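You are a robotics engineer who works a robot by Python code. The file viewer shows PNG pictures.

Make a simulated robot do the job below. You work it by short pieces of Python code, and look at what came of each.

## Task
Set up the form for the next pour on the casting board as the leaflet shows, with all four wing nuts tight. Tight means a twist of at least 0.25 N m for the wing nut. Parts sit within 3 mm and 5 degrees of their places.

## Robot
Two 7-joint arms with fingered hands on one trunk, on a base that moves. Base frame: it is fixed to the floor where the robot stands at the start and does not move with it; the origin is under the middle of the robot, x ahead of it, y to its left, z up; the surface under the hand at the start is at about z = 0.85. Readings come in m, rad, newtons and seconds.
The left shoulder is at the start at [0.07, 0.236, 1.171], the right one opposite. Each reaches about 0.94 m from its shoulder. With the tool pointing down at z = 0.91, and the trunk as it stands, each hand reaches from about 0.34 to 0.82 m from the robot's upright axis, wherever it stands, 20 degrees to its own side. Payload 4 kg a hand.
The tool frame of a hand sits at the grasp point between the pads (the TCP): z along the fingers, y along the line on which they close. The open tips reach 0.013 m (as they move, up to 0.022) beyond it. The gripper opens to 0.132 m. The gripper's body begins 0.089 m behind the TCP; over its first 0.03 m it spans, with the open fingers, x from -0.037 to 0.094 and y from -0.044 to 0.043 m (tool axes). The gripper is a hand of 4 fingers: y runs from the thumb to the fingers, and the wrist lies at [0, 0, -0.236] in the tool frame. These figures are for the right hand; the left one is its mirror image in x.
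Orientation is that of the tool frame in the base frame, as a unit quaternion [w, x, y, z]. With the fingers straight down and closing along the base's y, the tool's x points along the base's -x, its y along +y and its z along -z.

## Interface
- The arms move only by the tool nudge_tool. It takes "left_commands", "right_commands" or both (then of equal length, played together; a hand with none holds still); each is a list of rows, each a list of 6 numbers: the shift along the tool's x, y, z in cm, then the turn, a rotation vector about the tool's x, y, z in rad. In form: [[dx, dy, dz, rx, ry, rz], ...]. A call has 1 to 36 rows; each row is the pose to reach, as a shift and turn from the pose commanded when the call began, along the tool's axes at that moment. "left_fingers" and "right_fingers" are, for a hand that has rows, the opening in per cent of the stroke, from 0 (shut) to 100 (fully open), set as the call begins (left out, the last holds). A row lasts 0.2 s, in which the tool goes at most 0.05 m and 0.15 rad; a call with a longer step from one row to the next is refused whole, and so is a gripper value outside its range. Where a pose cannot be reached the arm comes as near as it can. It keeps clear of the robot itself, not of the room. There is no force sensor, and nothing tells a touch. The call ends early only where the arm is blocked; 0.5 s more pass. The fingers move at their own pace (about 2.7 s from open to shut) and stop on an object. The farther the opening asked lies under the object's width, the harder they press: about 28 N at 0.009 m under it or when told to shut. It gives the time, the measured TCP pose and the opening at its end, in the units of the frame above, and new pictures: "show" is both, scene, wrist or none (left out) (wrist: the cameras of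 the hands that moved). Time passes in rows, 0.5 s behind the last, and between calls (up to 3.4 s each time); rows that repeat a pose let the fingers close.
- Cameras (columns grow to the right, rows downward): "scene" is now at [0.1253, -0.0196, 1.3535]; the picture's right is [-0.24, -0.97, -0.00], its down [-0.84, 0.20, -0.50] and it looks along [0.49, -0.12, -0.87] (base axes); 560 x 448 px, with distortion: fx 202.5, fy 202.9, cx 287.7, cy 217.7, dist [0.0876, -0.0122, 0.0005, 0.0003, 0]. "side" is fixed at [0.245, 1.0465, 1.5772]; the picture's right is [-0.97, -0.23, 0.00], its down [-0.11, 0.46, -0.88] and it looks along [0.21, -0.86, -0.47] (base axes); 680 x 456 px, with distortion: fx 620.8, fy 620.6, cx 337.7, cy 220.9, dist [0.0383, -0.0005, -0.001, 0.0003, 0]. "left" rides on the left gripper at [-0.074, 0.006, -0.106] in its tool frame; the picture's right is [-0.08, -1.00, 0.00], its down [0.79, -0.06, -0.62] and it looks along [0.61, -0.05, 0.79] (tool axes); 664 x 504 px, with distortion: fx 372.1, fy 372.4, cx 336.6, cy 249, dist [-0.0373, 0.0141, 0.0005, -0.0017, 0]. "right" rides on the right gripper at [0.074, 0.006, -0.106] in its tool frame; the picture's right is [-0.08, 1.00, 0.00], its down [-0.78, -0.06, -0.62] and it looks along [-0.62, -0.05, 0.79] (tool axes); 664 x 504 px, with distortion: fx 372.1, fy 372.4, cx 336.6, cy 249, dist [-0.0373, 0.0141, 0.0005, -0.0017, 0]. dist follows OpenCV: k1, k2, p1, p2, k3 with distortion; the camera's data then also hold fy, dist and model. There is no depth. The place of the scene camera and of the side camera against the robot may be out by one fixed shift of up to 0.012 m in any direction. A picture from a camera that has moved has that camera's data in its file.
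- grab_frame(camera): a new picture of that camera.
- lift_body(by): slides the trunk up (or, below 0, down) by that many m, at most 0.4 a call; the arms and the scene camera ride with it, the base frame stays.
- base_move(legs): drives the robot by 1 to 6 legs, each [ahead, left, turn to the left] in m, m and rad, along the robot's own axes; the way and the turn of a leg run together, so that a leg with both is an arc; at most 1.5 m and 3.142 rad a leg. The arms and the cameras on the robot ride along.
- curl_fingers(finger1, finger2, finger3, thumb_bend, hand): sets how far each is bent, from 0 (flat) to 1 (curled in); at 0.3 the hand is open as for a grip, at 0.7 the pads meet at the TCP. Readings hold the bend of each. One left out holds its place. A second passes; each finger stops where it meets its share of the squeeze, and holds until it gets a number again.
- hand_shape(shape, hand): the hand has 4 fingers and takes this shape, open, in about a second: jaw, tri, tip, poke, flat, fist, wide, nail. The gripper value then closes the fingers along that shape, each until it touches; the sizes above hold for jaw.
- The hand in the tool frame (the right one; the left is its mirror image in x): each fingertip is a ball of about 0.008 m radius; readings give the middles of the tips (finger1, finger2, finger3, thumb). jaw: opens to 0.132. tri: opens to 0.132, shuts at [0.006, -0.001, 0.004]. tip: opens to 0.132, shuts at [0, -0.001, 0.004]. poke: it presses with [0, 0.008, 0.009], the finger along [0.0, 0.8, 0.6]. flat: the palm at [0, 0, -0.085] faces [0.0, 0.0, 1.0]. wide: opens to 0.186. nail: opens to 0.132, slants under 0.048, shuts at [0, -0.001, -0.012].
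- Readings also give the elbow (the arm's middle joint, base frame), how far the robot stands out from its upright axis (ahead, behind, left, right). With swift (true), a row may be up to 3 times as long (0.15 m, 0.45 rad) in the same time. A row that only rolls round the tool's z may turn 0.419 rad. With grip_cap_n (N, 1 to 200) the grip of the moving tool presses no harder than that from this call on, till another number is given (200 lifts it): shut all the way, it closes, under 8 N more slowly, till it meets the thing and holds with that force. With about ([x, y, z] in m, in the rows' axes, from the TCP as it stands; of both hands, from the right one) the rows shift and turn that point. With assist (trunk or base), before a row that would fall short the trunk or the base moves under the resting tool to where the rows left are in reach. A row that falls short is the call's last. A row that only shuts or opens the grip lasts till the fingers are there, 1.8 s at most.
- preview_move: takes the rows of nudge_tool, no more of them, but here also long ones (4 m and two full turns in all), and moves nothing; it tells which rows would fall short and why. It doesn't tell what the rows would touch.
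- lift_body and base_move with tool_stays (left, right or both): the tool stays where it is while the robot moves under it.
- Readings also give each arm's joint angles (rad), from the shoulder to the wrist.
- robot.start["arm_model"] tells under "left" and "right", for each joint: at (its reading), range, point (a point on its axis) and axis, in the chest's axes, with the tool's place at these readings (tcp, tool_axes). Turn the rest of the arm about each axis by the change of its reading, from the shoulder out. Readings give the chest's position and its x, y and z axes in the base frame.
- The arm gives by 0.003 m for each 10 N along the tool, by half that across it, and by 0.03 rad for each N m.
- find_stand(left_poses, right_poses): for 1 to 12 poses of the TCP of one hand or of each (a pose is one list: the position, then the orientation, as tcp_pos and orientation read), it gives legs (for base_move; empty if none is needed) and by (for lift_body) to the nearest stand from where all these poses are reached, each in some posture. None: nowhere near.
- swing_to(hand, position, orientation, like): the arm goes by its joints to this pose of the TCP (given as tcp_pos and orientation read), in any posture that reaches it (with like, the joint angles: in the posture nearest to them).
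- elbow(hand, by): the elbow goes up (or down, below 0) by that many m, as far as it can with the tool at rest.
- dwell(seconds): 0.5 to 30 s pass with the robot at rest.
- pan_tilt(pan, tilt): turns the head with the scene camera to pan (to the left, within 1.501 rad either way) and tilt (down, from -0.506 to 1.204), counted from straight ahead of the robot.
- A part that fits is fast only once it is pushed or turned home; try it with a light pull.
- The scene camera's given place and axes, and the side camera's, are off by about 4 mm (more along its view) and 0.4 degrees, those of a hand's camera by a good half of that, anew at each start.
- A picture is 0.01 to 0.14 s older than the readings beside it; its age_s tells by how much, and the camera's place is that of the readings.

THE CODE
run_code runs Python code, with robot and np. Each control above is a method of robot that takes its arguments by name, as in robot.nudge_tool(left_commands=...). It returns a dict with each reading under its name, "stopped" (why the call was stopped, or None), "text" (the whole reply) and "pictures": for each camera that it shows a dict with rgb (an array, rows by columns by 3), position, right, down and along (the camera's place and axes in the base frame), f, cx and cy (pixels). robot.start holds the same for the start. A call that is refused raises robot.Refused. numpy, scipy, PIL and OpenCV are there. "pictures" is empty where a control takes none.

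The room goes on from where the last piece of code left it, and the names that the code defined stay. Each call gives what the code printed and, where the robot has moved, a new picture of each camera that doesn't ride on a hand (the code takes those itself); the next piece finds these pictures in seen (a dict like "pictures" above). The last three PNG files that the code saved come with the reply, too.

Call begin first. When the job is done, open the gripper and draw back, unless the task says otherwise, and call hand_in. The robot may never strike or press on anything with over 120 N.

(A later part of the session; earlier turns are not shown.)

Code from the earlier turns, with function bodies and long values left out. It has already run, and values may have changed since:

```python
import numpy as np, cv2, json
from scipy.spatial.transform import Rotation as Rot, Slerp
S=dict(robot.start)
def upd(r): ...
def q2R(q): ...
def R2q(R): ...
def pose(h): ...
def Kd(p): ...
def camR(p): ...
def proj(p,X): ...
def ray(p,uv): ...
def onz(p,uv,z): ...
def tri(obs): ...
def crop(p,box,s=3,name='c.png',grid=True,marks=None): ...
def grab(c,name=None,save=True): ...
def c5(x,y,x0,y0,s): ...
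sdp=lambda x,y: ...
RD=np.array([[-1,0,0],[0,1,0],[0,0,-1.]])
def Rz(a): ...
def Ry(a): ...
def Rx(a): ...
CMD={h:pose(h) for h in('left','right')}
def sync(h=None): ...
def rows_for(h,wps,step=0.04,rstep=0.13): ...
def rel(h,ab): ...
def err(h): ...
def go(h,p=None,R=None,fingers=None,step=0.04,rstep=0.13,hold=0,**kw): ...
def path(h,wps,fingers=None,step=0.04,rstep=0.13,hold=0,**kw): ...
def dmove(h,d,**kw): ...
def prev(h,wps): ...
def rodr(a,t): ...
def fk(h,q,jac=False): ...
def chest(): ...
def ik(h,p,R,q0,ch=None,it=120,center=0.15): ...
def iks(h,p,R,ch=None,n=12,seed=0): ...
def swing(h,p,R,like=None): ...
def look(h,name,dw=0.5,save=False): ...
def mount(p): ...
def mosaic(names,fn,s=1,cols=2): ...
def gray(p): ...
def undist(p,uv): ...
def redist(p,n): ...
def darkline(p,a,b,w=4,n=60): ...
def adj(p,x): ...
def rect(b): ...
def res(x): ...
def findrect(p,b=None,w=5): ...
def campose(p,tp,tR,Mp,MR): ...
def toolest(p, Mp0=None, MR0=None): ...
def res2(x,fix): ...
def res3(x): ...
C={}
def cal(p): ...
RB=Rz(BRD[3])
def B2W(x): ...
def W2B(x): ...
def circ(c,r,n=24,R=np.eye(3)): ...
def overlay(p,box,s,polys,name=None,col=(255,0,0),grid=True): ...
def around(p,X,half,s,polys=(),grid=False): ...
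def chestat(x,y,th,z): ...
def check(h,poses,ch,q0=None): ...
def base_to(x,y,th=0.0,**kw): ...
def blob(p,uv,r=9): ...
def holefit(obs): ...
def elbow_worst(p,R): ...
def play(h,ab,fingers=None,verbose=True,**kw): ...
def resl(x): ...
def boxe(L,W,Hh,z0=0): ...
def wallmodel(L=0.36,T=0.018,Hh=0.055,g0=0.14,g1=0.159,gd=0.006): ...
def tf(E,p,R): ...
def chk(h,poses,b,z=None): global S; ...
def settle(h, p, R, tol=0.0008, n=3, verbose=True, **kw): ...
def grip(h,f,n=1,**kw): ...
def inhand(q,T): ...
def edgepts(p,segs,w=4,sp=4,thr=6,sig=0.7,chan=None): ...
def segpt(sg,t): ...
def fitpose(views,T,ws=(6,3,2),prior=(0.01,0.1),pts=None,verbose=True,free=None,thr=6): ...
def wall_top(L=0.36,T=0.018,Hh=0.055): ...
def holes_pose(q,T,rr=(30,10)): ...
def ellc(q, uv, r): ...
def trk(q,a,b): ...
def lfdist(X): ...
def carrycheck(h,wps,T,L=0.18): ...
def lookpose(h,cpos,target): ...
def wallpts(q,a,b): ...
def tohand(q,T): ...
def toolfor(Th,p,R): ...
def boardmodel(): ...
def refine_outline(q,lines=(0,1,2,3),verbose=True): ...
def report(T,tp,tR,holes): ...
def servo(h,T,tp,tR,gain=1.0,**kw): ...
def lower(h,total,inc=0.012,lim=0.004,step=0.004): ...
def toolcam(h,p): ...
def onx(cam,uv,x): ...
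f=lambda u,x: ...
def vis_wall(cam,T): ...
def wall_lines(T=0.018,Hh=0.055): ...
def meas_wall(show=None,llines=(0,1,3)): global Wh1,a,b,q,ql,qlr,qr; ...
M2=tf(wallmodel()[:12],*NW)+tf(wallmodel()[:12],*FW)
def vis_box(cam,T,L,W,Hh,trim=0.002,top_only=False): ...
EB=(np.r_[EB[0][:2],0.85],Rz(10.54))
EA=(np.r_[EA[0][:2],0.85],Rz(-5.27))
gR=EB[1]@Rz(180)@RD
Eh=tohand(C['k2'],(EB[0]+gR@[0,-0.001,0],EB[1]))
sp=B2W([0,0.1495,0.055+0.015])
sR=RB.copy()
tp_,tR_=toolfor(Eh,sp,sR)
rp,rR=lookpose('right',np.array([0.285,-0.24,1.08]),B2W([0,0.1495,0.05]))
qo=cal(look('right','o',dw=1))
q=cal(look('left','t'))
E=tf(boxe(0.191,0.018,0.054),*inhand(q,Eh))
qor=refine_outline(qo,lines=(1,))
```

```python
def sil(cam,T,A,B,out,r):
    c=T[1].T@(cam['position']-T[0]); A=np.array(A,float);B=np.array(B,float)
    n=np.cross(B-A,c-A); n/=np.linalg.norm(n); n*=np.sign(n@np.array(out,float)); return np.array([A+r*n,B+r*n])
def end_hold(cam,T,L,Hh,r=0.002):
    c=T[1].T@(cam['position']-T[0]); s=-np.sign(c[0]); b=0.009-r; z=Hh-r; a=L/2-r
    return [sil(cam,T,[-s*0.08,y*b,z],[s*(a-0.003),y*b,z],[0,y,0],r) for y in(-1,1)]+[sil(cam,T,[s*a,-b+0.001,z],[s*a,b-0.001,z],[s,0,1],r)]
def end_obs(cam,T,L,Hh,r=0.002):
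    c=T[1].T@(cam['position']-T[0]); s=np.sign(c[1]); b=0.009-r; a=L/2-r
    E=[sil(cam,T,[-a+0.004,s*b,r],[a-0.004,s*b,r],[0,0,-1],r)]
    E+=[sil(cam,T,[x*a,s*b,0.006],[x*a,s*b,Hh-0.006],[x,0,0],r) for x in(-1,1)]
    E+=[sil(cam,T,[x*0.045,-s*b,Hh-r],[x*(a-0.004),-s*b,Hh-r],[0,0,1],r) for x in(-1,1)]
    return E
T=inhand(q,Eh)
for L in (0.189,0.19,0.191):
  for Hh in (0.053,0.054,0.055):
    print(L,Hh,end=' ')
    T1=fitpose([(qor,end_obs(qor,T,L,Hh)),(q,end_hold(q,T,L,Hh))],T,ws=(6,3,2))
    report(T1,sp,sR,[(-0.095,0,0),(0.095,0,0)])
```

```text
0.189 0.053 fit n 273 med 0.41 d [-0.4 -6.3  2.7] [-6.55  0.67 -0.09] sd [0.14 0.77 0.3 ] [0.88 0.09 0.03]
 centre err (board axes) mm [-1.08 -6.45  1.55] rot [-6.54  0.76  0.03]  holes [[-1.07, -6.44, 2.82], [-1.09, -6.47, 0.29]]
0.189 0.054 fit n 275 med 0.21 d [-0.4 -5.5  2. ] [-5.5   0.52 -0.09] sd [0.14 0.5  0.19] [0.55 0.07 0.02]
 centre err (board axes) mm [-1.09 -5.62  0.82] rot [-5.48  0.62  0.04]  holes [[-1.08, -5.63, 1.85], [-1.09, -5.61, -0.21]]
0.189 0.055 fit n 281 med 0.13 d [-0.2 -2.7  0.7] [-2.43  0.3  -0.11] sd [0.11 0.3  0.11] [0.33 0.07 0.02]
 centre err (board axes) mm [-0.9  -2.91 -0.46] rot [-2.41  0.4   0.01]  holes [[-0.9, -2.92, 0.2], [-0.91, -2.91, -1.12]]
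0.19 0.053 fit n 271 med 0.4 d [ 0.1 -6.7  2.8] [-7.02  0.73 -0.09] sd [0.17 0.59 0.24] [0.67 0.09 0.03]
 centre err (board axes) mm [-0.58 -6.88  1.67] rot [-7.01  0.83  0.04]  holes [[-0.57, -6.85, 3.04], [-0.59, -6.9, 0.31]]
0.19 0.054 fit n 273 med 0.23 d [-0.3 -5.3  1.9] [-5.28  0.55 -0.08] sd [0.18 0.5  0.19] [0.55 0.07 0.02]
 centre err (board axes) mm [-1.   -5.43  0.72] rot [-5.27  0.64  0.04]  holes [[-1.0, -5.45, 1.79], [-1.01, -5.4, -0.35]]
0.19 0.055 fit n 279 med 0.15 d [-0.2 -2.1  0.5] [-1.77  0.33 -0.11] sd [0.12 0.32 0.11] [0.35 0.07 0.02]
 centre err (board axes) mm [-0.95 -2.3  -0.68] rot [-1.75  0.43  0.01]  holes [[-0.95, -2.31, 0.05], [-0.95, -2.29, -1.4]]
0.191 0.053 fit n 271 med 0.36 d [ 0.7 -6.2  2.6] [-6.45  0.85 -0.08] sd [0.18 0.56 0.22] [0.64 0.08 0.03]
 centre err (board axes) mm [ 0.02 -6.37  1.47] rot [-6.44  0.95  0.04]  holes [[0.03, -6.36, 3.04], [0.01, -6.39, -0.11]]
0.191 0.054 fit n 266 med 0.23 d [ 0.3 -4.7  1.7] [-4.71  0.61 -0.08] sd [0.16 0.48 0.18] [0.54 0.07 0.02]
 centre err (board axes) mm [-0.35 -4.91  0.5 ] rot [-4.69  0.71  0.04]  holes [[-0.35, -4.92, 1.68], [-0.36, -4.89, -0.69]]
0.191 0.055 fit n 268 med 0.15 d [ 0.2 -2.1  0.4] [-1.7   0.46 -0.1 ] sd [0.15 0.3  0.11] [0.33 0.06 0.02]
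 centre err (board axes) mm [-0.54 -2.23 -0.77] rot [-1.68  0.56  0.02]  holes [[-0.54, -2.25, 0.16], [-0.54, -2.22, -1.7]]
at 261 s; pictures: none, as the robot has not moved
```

```python
rp,rR=lookpose('right',np.array([0.43,-0.19,1.08]),B2W([-0.02,0.1495,0.05])); print(rp); prev('right',[(rp,rR)])
qo1=qor
go('right',rp,rR,step=0.03)
qo=cal(look('right','o',dw=1)); q2=cal(look('left','t')); qor=refine_outline(qo,lines=(1,))
T=fitpose([(qo1,end_obs(qo1,T,0.19,0.055)),(q,end_hold(q,T,0.19,0.055))],T,ws=(6,3,2))
def end_obs(cam,T,L,Hh,r=0.002):
    c=T[1].T@(cam['position']-T[0]); s=np.sign(c[1]); b=0.009-r; a=L/2-r
    E=[sil(cam,T,[-a+0.004,s*b,r],[a-0.004,s*b,r],[0,0,-1],r)]
    for x in(-1,1):
        yy=-s*b if c[0]*x>a else s*b
        E+=[sil(cam,T,[x*a,yy,0.006],[x*a,yy,Hh-0.006],[x,-s*0.3 if c[0]*x>a else 0,0] if c[0]*x>a else [x,s*0.5,0],r)]
    E+=[sil(cam,T,[x*0.06,-s*b,Hh-r],[x*(a-0.004),-s*b,Hh-r],[0,0,1],r) for x in(-1,1)]
    return E
for L in (0.189,0.19,0.191):
  for Hh in (0.054,0.055):
    print(L,Hh,end=' ')
    T1=fitpose([(qo1,end_obs(qo1,T,L,Hh)),(qor,end_obs(qor,T,L,Hh)),(q2,end_hold(q2,T,L,Hh))],T,ws=(4,3,2))
    report(T1,sp,sR,[(-0.095,0,0),(0.095,0,0)])
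overlay(qor,(180,130,530,380),3.5,tf(end_obs(qor,T1,L,Hh),*T1)+M2+boardmodel()[:4],'a.png')
```

```text
[ 0.3715 -0.1066  1.0033]
every row is in reach
right fingertips at the last pose, as now bent (base frame): [[0.308, -0.192, 1.008], [0.295, -0.174, 1.014], [0.28, -0.159, 1.022], [0.453, -0.048, 1.019]]
right at [0.3696, -0.1093, 1.0034] err [-1.9 -2.7  0.1] [ 0.3  -0.12  0.12] w 0.1849 t 263.3
outline n 57 [-0.19  0.36  0.05] [0.02 0.01 0.02] 0.04
fit n 279 med 0.15 d [-0.2 -2.1  0.5] [-1.77  0.33 -0.11] sd [0.12 0.32 0.11] [0.35 0.07 0.02]
0.189 0.054 fit n 359 med 0.26 d [-0.2 -0.7  0.4] [-0.99  0.13  0.01] sd [0.08 0.2  0.09] [0.22 0.06 0.02]
 centre err (board axes) mm [-1.15 -3.   -0.29] rot [-2.74  0.57  0.02]  holes [[-1.14, -3.01, 0.65], [-1.15, -2.99, -1.24]]
0.189 0.055 fit n 350 med 0.11 d [-0.1 -0.4  0.1] [-0.55 -0.16 -0.02] sd [0.07 0.17 0.08] [0.18 0.05 0.02]
 centre err (board axes) mm [-1.01 -2.68 -0.6 ] rot [-2.3   0.28 -0.  ]  holes [[-1.01, -2.67, -0.14], [-1.01, -2.69, -1.06]]
0.19 0.054 fit n 348 med 0.28 d [-0.6 -0.5  0.3] [-0.79  0.19 -0.  ] sd [0.09 0.21 0.1 ] [0.23 0.06 0.02]
 centre err (board axes) mm [-1.58 -2.83 -0.37] rot [-2.54  0.62  0.01]  holes [[-1.58, -2.82, 0.66], [-1.59, -2.84, -1.4]]
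0.19 0.055 fit n 342 med 0.12 d [-0.5 -0.3  0. ] [-0.42 -0.14 -0.02] sd [0.09 0.18 0.09] [0.19 0.05 0.02]
 centre err (board axes) mm [-1.42 -2.56 -0.66] rot [-2.17  0.29 -0.01]  holes [[-1.42, -2.54, -0.17], [-1.43, -2.58, -1.14]]
0.191 0.054 fit n 343 med 0.27 d [-1.2 -0.6  0.3] [-0.86  0.17 -0.01] sd [0.09 0.22 0.1 ] [0.24 0.06 0.02]
 centre err (board axes) mm [-2.16 -2.89 -0.36] rot [-2.61  0.61  0.01]  holes [[-2.16, -2.88, 0.65], [-2.17, -2.9, -1.37]]
0.191 0.055 fit n 334 med 0.11 d [-1.1 -0.1 -0.1] [-0.29 -0.11 -0.02] sd [0.09 0.18 0.09] [0.19 0.05 0.02]
 centre err (board axes) mm [-2.   -2.44 -0.72] rot [-2.04  0.32 -0.  ]  holes [[-2.0, -2.42, -0.18], [-2.0, -2.45, -1.26]]
at 265 s; pictures: scene, side, a.png
```

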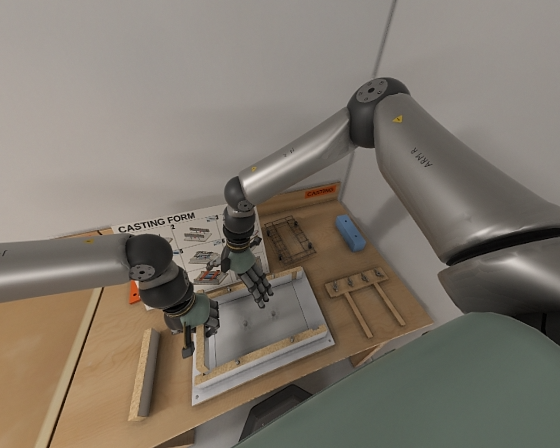

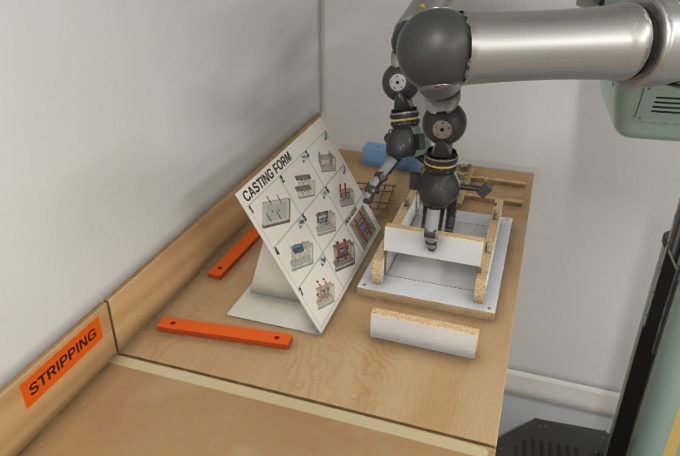

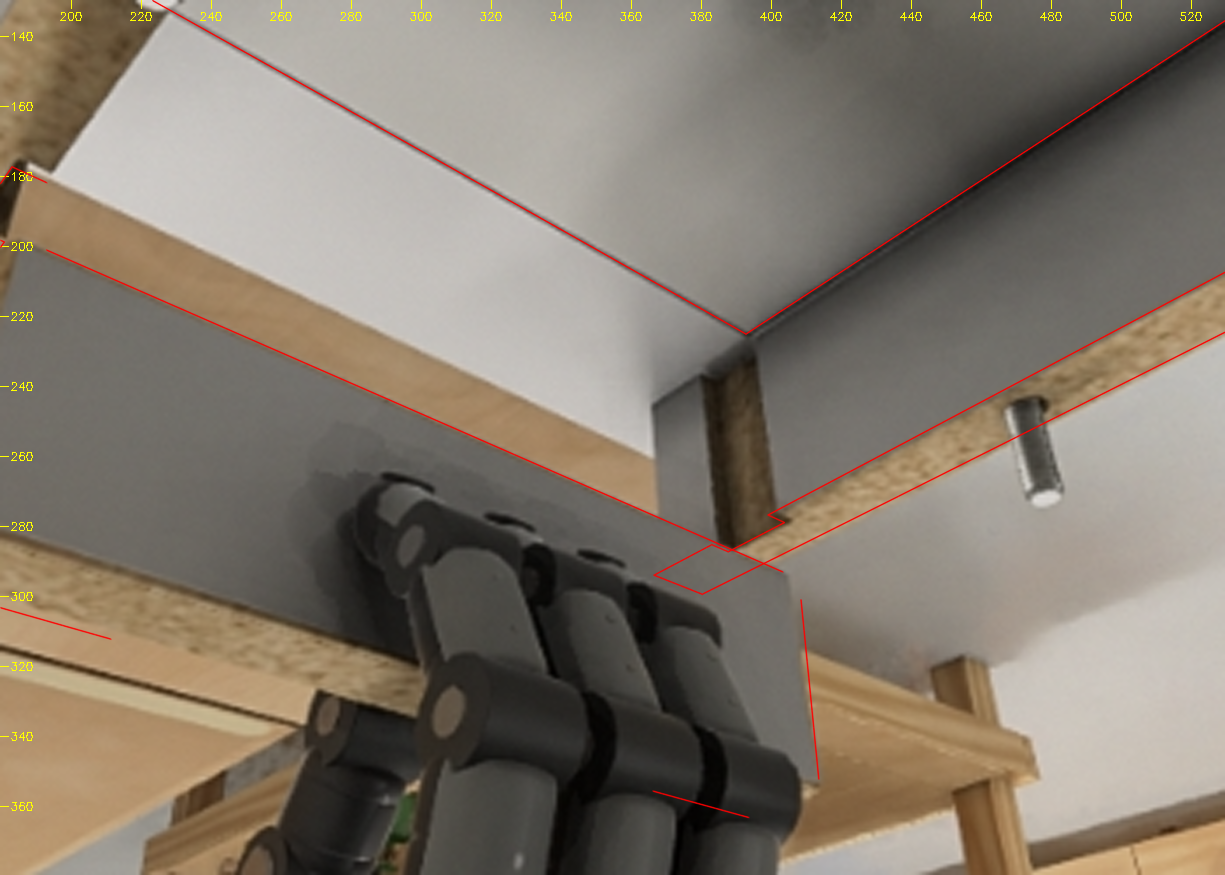

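```python
EL,EH=0.1895,0.055
T1=fitpose([(qo1,end_obs(qo1,T,EL,EH)),(qor,end_obs(qor,T,EL,EH)),(q2,end_hold(q2,T,EL,EH))],T,ws=(4,3,2))
Eh=tohand(q2,T1); HE=[(-0.095,0,0),(0.095,0,0)]
rp,rR=lookpose('right',np.array([0.30,-0.23,1.08]),B2W([0,0.1495,0.05])); go('right',rp,rR,step=0.03)
def meas_end(h,o,show=None,line=1,lock=True):
    global Eh,q,qo,qor
    qo=cal(look(o,'o',dw=0.7)); q=cal(look(h,'t')); qor=refine_outline(qo,lines=(line,),verbose=False)
    T=inhand(q,Eh)
    T=fitpose([(qor,end_obs(qor,T,EL,EH)),(q,end_hold(q,T,EL,EH))],T,ws=(4,3,2),prior=(0.003,0.003,0.003,0.001 if lock else 0.1,0.05,0.05))
    print(' err',err(h))
    if show: overlay(qor,show,3.5,tf(end_obs(qor,T,EL,EH),*T)+M2,'a.png')
    return T
tg=B2W([-0.0005,0.149,0.059]); servo('left',T1,tg,sR); box=(150,130,530,380)
for i in range(3):
    T2=meas_end('left','right',box); report(T2,tg,sR,HE)
    e=max(np.linalg.norm((T2[0]+T2[1]@h-tg-sR@np.array(h))[:2]) for h in HE)
    if e<0.0006 or i==2: break
    servo('left',T2,tg,sR,gain=0.7)
```

```text
fit n 345 med 0.11 d [-0.2 -0.3  0. ] [-0.44 -0.14 -0.02] sd [0.08 0.17 0.08] [0.19 0.05 0.02]
right at [0.3059, -0.1314, 1.0036] err [-0.3 -2.6  1. ] [ 0.4  -0.09 -0.09] w 0.1849 t 266.4
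fit n 283 med 0.11 d [-0.4  0.5 -0.2] [ 0.  -0.1  0. ] sd [0.12 0.06 0.06] [0.06 0.06 0.02]
 err (array([-0.4, -1.4, -0.7]), array([-0.16,  0.13,  0.07]))
 centre err (board axes) mm [-0.21 -0.95  0.5 ] rot [-0.19 -0.04 -0.02]  holes [[-0.21, -0.91, 0.44], [-0.21, -0.98, 0.56]]
fit n 282 med 0.12 d [-0.4  0.5 -0.2] [-0.   -0.09  0.  ] sd [0.11 0.05 0.06] [0.06 0.06 0.02]
 err (array([-0.7, -2. , -0.4]), array([-0.3 ,  0.12,  0.06]))
 centre err (board axes) mm [-0.19 -0.95  0.5 ] rot [-0.2  -0.03 -0.02]  holes [[-0.19, -0.91, 0.45], [-0.19, -0.98, 0.54]]
fit n 282 med 0.24 d [-0.2 -0.9 -0.4] [-1.51  0.07  0.01] sd [0.11 0.3  0.14] [0.32 0.07 0.02]
 err (array([-0.7,  0.7, -1.2]), array([ 0.02, -0.03,  0.04]))
 centre err (board axes) mm [ 0.18  0.19 -0.94] rot [-1.29  0.   -0.07]  holes [[0.18, 0.31, -0.93], [0.18, 0.06, -0.95]]
at 272 s; pictures: scene, side, a.png
```

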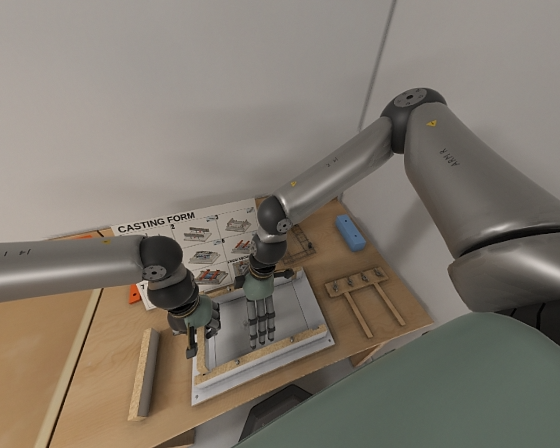

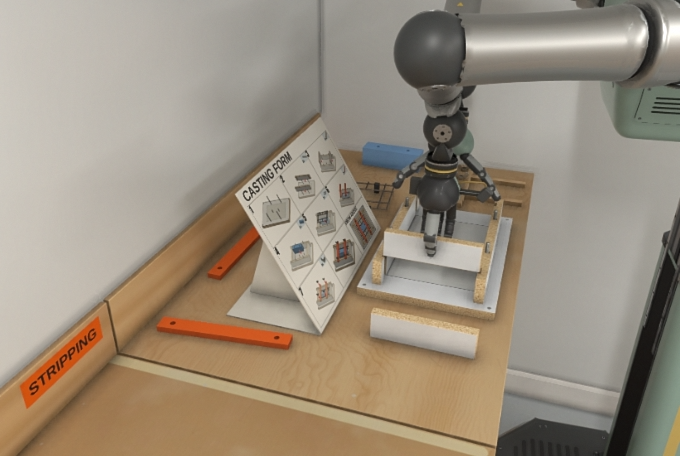

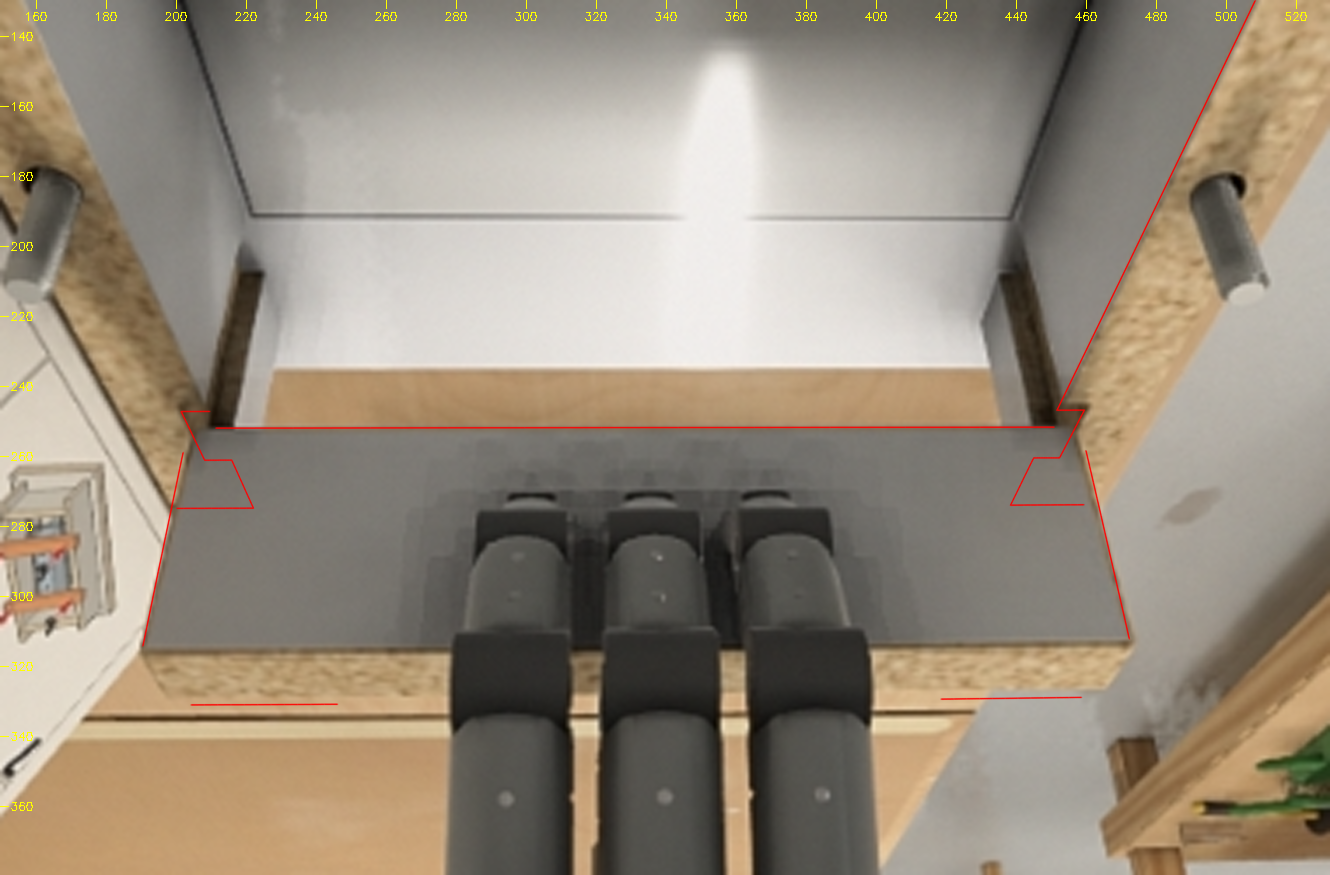

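```python
def shift(q0,q1,boxes):
    out=[]
    for x0,y0,x1,y1 in boxes:
        A=cv2.GaussianBlur(gray(q0).astype(np.float32),(0,0),1); B=cv2.GaussianBlur(gray(q1).astype(np.float32),(0,0),1)
        A=A-cv2.GaussianBlur(A,(0,0),6); B=B-cv2.GaussianBlur(B,(0,0),6)
        m=12; ya=max(0,y0-m); r=cv2.matchTemplate(B[ya:y1+m,x0-m:x1+m],A[y0:y1,x0:x1],cv2.TM_CCOEFF_NORMED)
        j,i=np.unravel_index(r.argmax(),r.shape); dx=dy=0
        if 0<i<r.shape[1]-1 and 0<j<r.shape[0]-1:
            dx=0.5*(r[j,i-1]-r[j,i+1])/(r[j,i-1]-2*r[j,i]+r[j,i+1]); dy=0.5*(r[j-1,i]-r[j+1,i])/(r[j-1,i]-2*r[j,i]+r[j+1,i])
        out.append((round(float(i+dx-m),1),round(float(j+dy-(y0-ya)),1),round(float(r.max()),2)))
    return out
qref=q; BX=[(320,20,380,80),(306,370,334,410)]
for i in range(5):
    dmove('left',[0,0,-0.002],verbose=False); q=cal(look('left','t')); sh=shift(qref,q,BX)
    zb=W2B(inhand(q,Eh)[0]); print((zb*1000).round(1),sh,err('left'))
    if max(abs(v) for s_ in sh for v in s_[:2])>2.5 or err('left')[0][2]>2.2: break
qo=cal(look('right','o')); overlay(qo,box,3.5,M2,'a.png')
```

```text
[ -0.8 148.1  56.8] [(0.0, 0.0, 1.0), (-0.0, 0.0, 1.0)] (array([-1.3, -2.1, -0.7]), array([ 0.02, -0.03,  0.04]))
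[ -0.2 150.   55.4] [(0.2, 0.6, 0.99), (-0.0, -0.1, 0.99)] (array([-1.6, -0.1, -1.2]), array([ 0.02, -0.03,  0.04]))
[ -0.  150.   55.1] [(-0.5, 0.6, 0.99), (-0.4, 0.2, 0.98)] (array([-1.5, -0.2,  0.5]), array([ 0.02, -0.03,  0.04]))
[  0.4 149.   54.6] [(-1.2, 0.7, 0.99), (-0.8, 0.4, 0.97)] (array([-0.2, -0.4,  3.5]), array([ 0.13, -0.03,  0.04]))
at 277 s; pictures: scene, side, a.png
```

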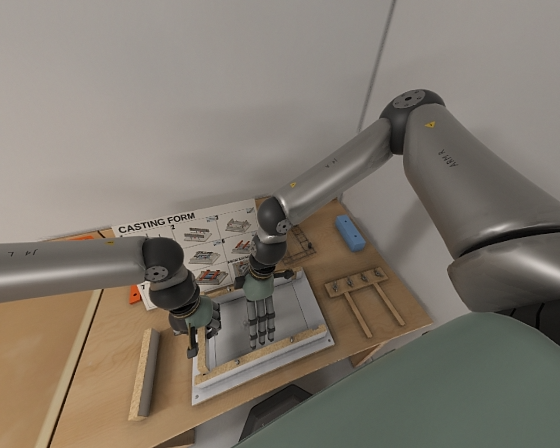

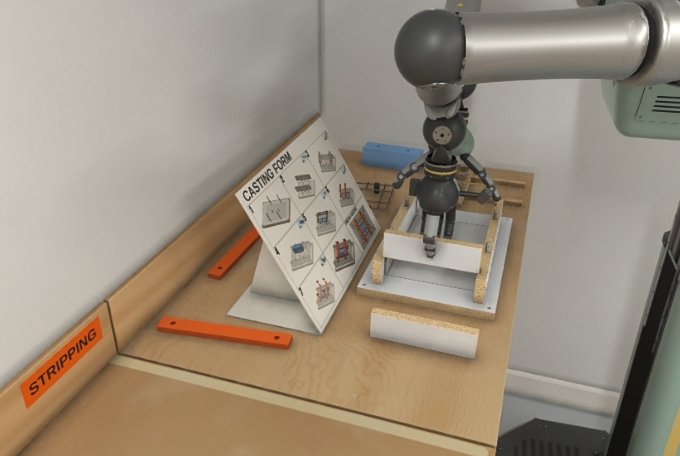

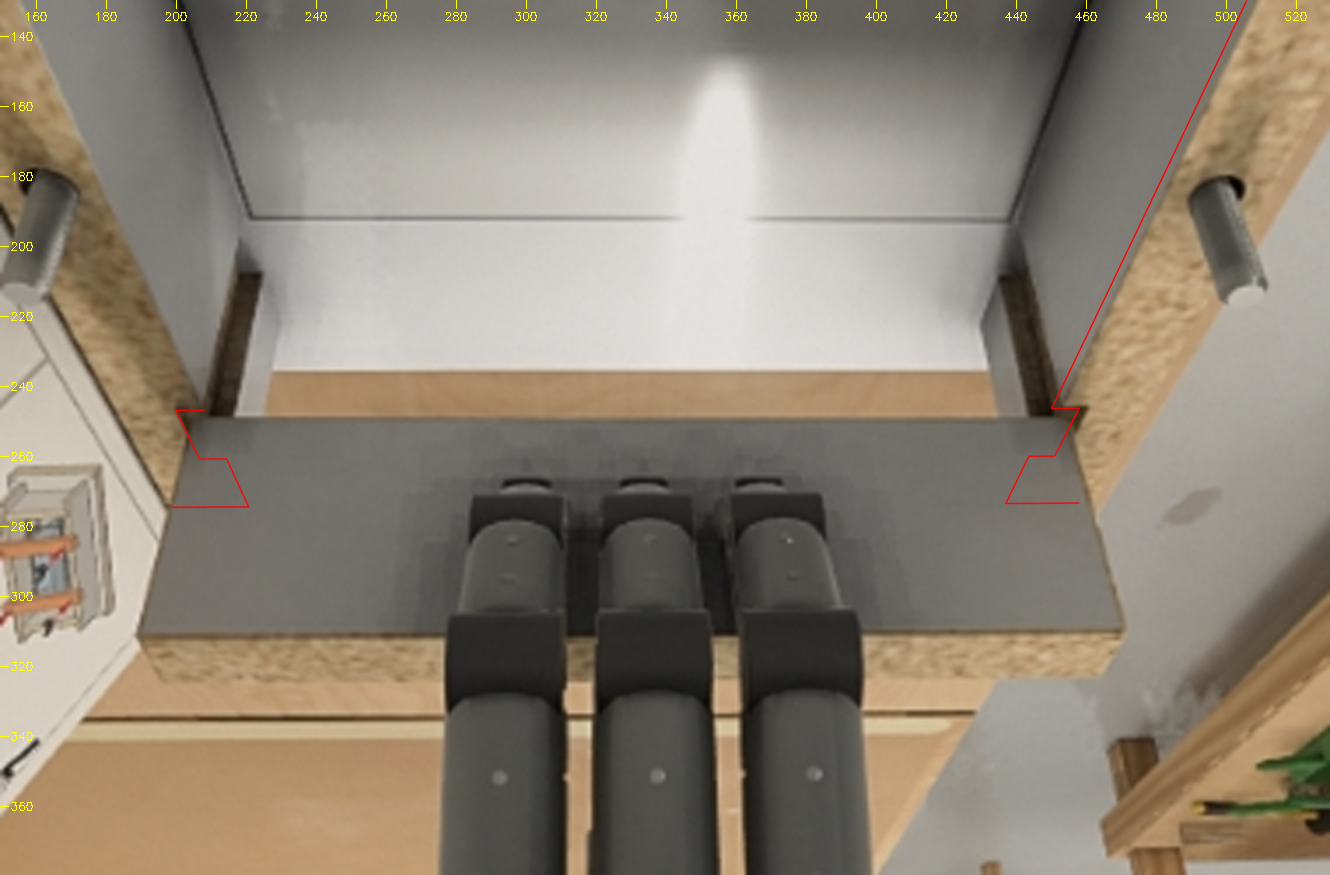

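```python
qor=refine_outline(qo,lines=(1,))
mosaic([overlay(qor,(185,230,245,335),8,M2),overlay(qor,(425,230,485,335),8,M2)],'a.png')
for nm,uv in (('bot far',(215,248.7)),('bot near',(445,248.7)),('groove near',(456,245.6)),('groove far',(205,246.5))):
    print(nm,(W2B(onz(qor,[uv],0.868+0.055))*1000).round(1))
# top edge positions from the holding camera for several heights
e=edgepts(q,tf(end_hold(q,inhand(q,Eh),EL,EH),*inhand(q,Eh)),w=8)
for zt in (0.104,0.106,0.108):
    for k in (0,1,2):
        uv=np.array([x[2] for x in e if x[0]==k]); X=W2B(onz(q,uv,0.868+zt))*1000
        print(zt,k,np.median(X[:15],0).round(1),np.median(X[-15:],0).round(1))
for y in (0.139,0.141,0.143):
    v=ray(qor,[(190,310.7),(470,309.5)])@RB; c=W2B(qor['position']); t=(y-c[1])/v[:,1]; print(y,((c+v*t[:,None])*1000).round(1).tolist())
```

```text
outline n 54 [ 0.   -0.46 -0.06] [-0.04 -0.    0.02] 0.03
bot far [[ 85.2 141.5  55. ]]
bot near [[-86.8 142.1  55. ]]
groove near [[-94.1 138.   55. ]]
groove far [[ 91.8 138.7  55. ]]
0.104 0 [-59.5 139.  104. ] [ 70.2 139.7 104. ]
0.104 1 [-61.2 158.7 104. ] [ 69.3 158.7 104. ]
0.104 2 [107.6 148.8 104. ] [107.6 148.8 104. ]
0.106 0 [-59.8 139.  106. ] [ 67.  139.7 106. ]
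0.106 1 [-61.5 158.3 106. ] [ 66.2 158.3 106. ]
0.106 2 [103.6 148.6 106. ] [103.6 148.6 106. ]
0.108 0 [-60.2 139.1 108. ] [ 63.8 139.8 108. ]
0.108 1 [-61.8 157.9 108. ] [ 63.  157.9 108. ]
0.108 2 [ 99.5 148.4 108. ] [ 99.5 148.4 108. ]
0.139 [[92.6, 139.0, 106.0], [-93.5, 139.0, 106.7]]
0.141 [[93.4, 141.0, 105.1], [-94.4, 141.0, 105.7]]
0.143 [[94.2, 143.0, 104.2], [-95.3, 143.0, 104.8]]
at 277 s; pictures: a.png
```

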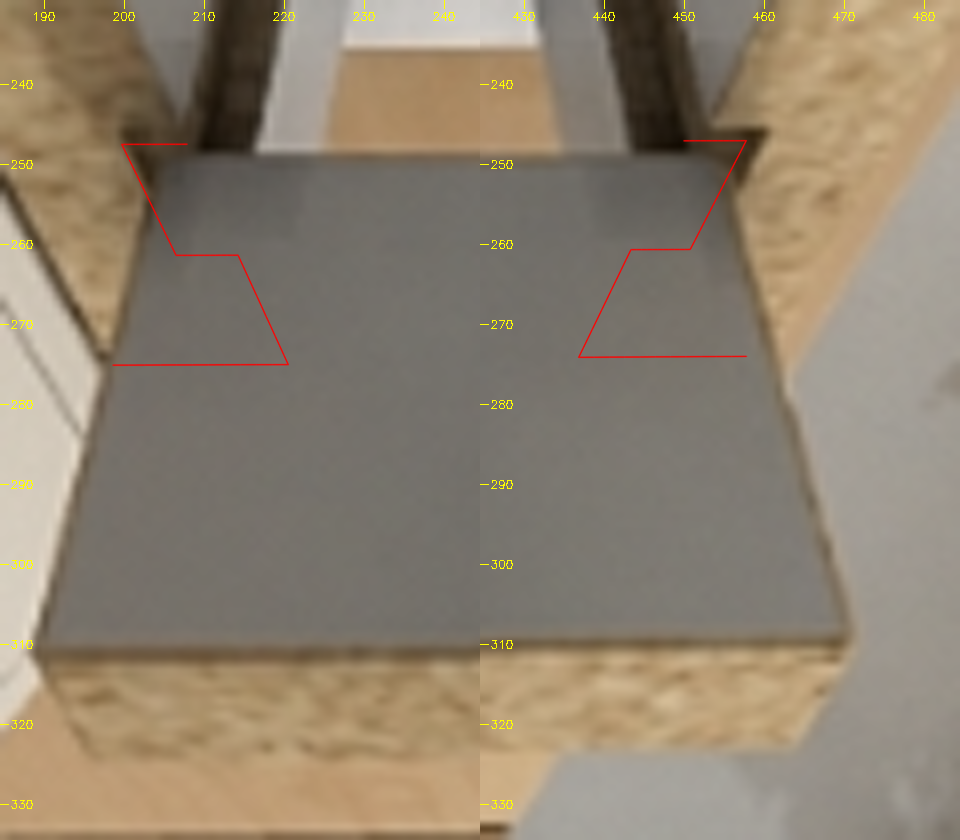

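```python
def rot_about(h,pt,R,d=(0,0,0),**kw):
    pc,Rc=CMD[h]; kw.setdefault('verbose',False); return go(h,np.array(pt)+R@(pc-pt)+np.array(d,float),R@Rc,**kw)
dmove('left',[0,0,0.006],verbose=False)
rot_about('left',B2W([0,0.149,0.11]),Rot.from_rotvec(RB@[np.radians(-1.2),0,0]).as_matrix(),RB@[0,-0.0007,0])
for i in range(6):
    dmove('left',[0,0,-0.002],verbose=False); q=cal(look('left','t')); sh=shift(qref,q,BX)
    zb=W2B(inhand(q,Eh)[0]); print((zb*1000).round(1),sh,err('left'))
    if max(abs(v) for s_ in sh for v in s_[:2])>3 or err('left')[0][2]>2.2: break
qo=cal(look('right','o')); qor=refine_outline(qo,lines=(1,))
mosaic([overlay(qor,(185,220,245,325),8,M2),overlay(qor,(425,220,485,325),8,M2)],'a.png')
```

```text
[  0.3 147.4  55.1] [(1.2, 0.8, 0.99), (0.5, -0.3, 0.96)] (array([-1. , -1. , -0.4]), array([ 0.18, -0.2 ,  0.04]))
[  0.7 147.7  55.2] [(-0.2, 0.9, 1.0), (-0.3, -0.1, 0.99)] (array([-1.1, -1.5,  1.3]), array([ 0.29, -0.2 ,  0.04]))
[  0.1 146.9  51.5] [(2.9, 1.4, 0.99), (1.6, -0.7, 0.95)] (array([-0.6, -1.2,  0.5]), array([0.3 , 0.02, 0.16]))
[  0.5 146.9  49.4] [(2.8, 0.9, 0.99), (1.7, -0.5, 0.94)] (array([-1.5, -1.3, -0.2]), array([0.07, 0.03, 0.04]))
[  0.7 146.9  47.3] [(2.7, -0.4, 0.99), (1.7, 0.5, 0.94)] (array([-0.7, -0.5, -0.3]), array([-0.05, -0.07,  0.04]))
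[  0.6 146.5  45.5] [(2.4, -0.5, 0.98), (1.6, 0.5, 0.93)] (array([-1.1, -1. , -0.3]), array([ 0.06, -0.19,  0.04]))
outline n 54 [ 0.   -0.89 -0.09] [-0.05 -0.    0.03] 0.02
at 285 s; pictures: scene, side, a.png
```

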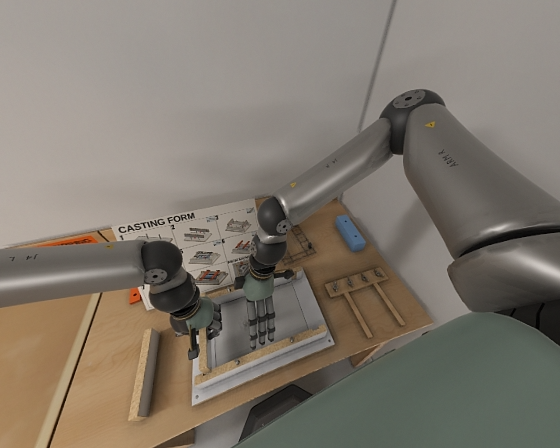

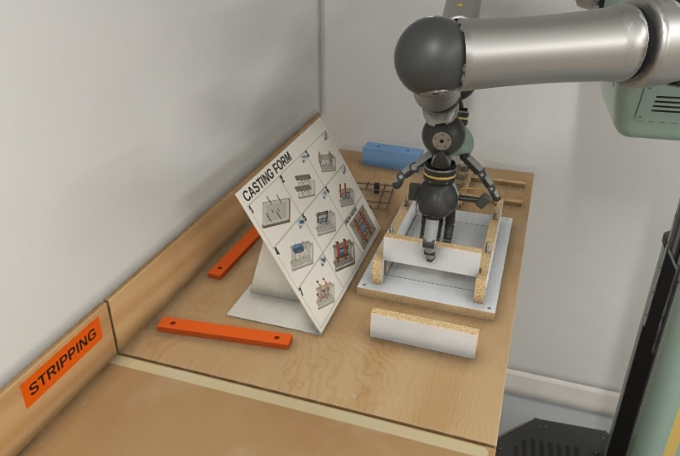

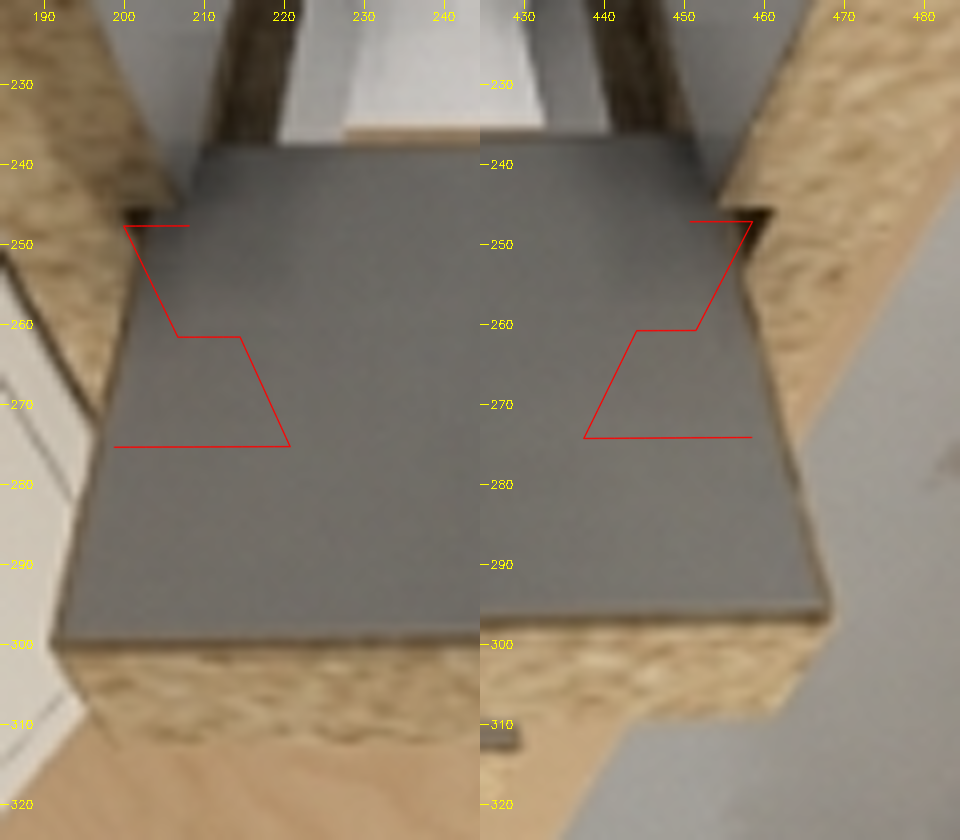

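```python
dmove('left',RB@[0,0.0008,-0.002],verbose=False)
ok=lower('left',0.041,inc=0.008,lim=0.0035)
q=cal(look('left','t')); print((W2B(inhand(q,Eh)[0])*1000).round(1),shift(qref,q,BX))
if ok: lower('left',0.004,inc=0.002,lim=0.002)
qo=cal(look('right','o')); qor=refine_outline(qo,lines=(1,))
LE=(B2W([0,0.1495,0]),RB)
overlay(qor,(150,130,530,330),3.5,M2+tf(boxe(0.19,0.018,0.055),*LE),'a.png')
```

```text
down 8.0 z 0.9385 (array([-0.8, -2.1, -0.5]), array([ 0.06, -0.19,  0.04]))
  down 16.0 z 0.9315 (array([-0.1, -1. ,  0.5]), array([ 0.06, -0.19,  0.04]))
  down 24.0 z 0.9248 (array([ 0.6, -2.5,  1.8]), array([ 0.06, -0.19,  0.04]))
  down 32.0 z 0.9163 (array([ 0.1, -1.8,  1.3]), array([0.19, 0.03, 0.04]))
  down 40.0 z 0.9077 (array([-0.4, -2.3,  0.7]), array([0.07, 0.03, 0.15]))
  down 41.0 z 0.9066 (array([ 0.7, -1.3,  0.6]), array([0.07, 0.03, 0.15]))
[  1.1 147.5   3.4] [(3.8, -0.4, 0.99), (2.7, 0.2, 0.96)]
  down 2.0 z 0.9047 (array([ 0.3, -0.8,  0.7]), array([0.07, 0.03, 0.15]))
  down 4.0 z 0.9043 (array([-0.5, -1.4,  2.3]), array([0.07, 0.03, 0.15]))
no outline
at 292 s; pictures: scene, side, a.png
```

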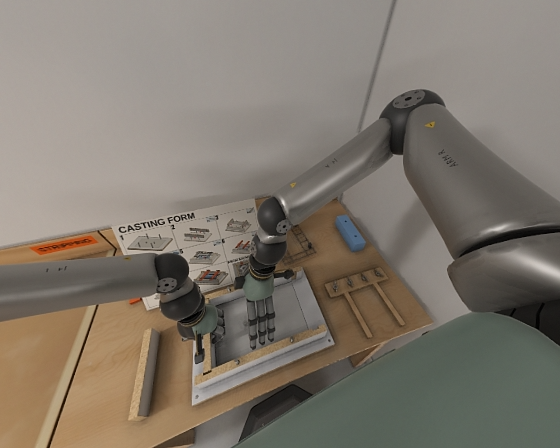

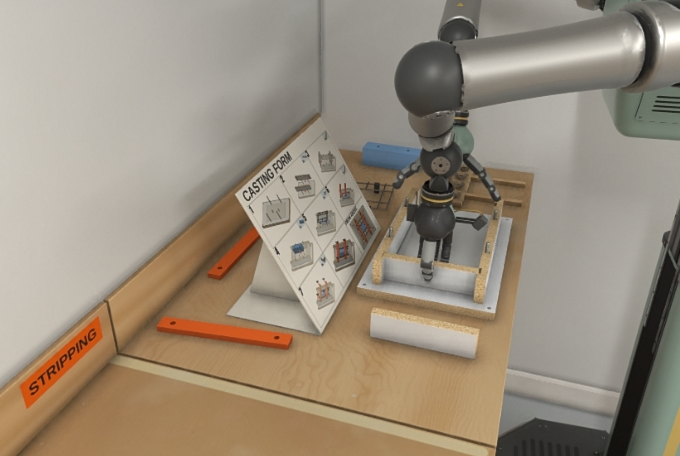

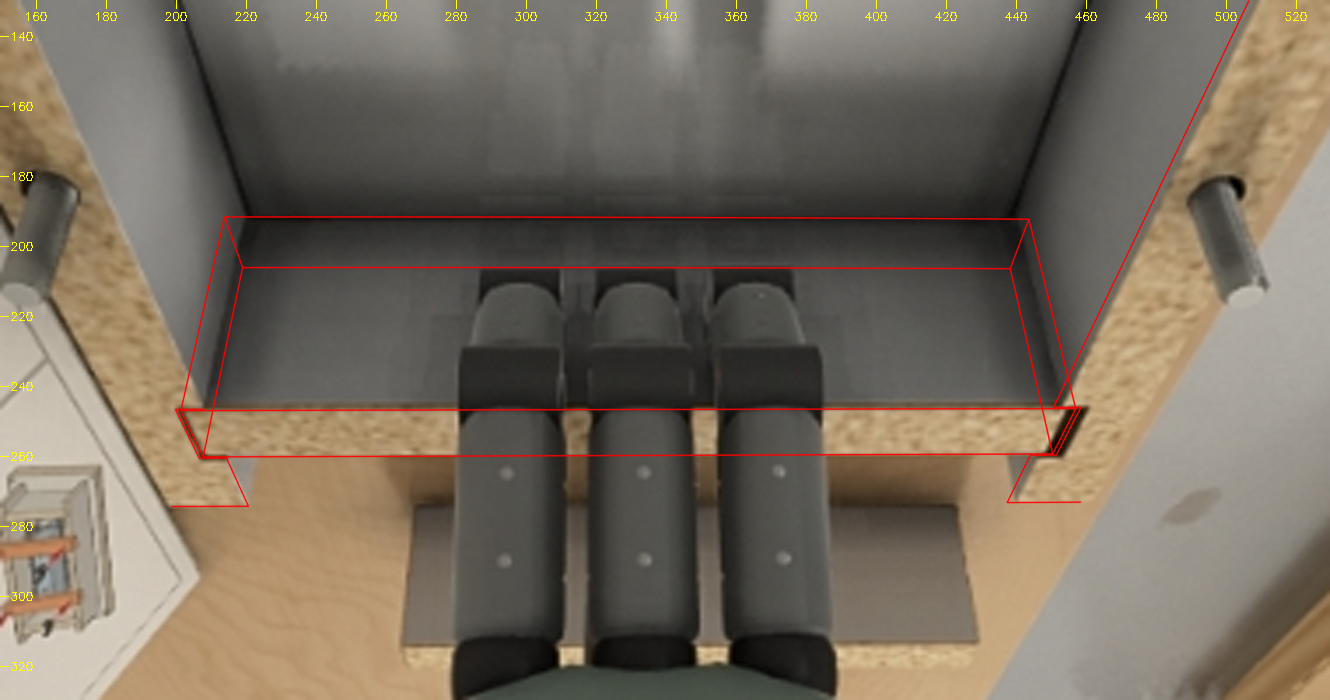

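```python
grip('left',28,n=3); dmove('left',[0,0,0.10],step=0.02)
qo=cal(look('right','o')); crop(qo,(150,130,530,330),3,'b.png')
go('left',(0.36,0.27,1.12),Rz(120)@RD)
upd(robot.hand_shape(shape='jaw',hand='right'))
go('right',(0.33,-0.20,1.06),Rz(-5)@RD,fingers=26)
base_to(-0.10,0.14)
gR=EA[1]@RD; gp=EA[0]+[0,0,0.037]+gR@[0,0.001,0]
prev('right',[(gp+[0,0,0.12],gR),(gp,gR)])
path('right',[(gp+[0,0,0.14],gR),(gp+[0,0,0.05],gR)])
q=settle('right',gp+[0,0,0.05],gR,tol=0.0012,n=2); C['k1']=q
overlay(q,(0,0,664,504),2,tf(boxe(0.19,0.018,0.055),*EA),'a.png')
```

```text
grip None 0.0366 [0.59, 0.59, 0.59, 0.59] [[-22.6, 27.4, 6.2], [-0.3, 27.1, 5.2], [23.8, 26.2, 6.0], [-0.2, -28.6, 4.7]] (array([-1.3, -1.1,  0.9]), array([ 0.07, -0.08,  0.15]))
left at [0.3145, 0.0015, 1.0033] err [ 0.4 -2.   1.3] [ 0.07 -0.08  0.15] w 0.0366 t 295.1
left at [0.3633, 0.2697, 1.1208] err [ 3.3 -0.3  0.8] [-0.4   0.23 -0.  ] w 0.0366 t 297.6
right at [0.3301, -0.1993, 1.0602] err [0.1 0.7 0.2] [ 0.33 -0.24 -0.04] w 0.0344 t 301.8
base None [-0.0952, 0.1399, -0.001] [0.3165, 0.0558, 1.0599] [0.3492, 0.524, 1.1217]
every row is in reach
right fingertips at the last pose, as now bent (base frame): [[0.286, 0.194, 0.883], [0.309, 0.192, 0.883], [0.332, 0.19, 0.883], [0.305, 0.14, 0.885]]
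right at [0.3093, 0.1675, 0.9388] err [2.1 1.7 1.8] [-0.11  0.12 -0.  ] w 0.0347 t 307.2
 settle [-1.8 -1.7 -1.3] [ 0.03 -0.06  0.13]
 settle [ 0.2 -1.1  0.1] [ 0.01 -0.13  0.11]
at 309 s; pictures: scene, side, b.png, a.png
```

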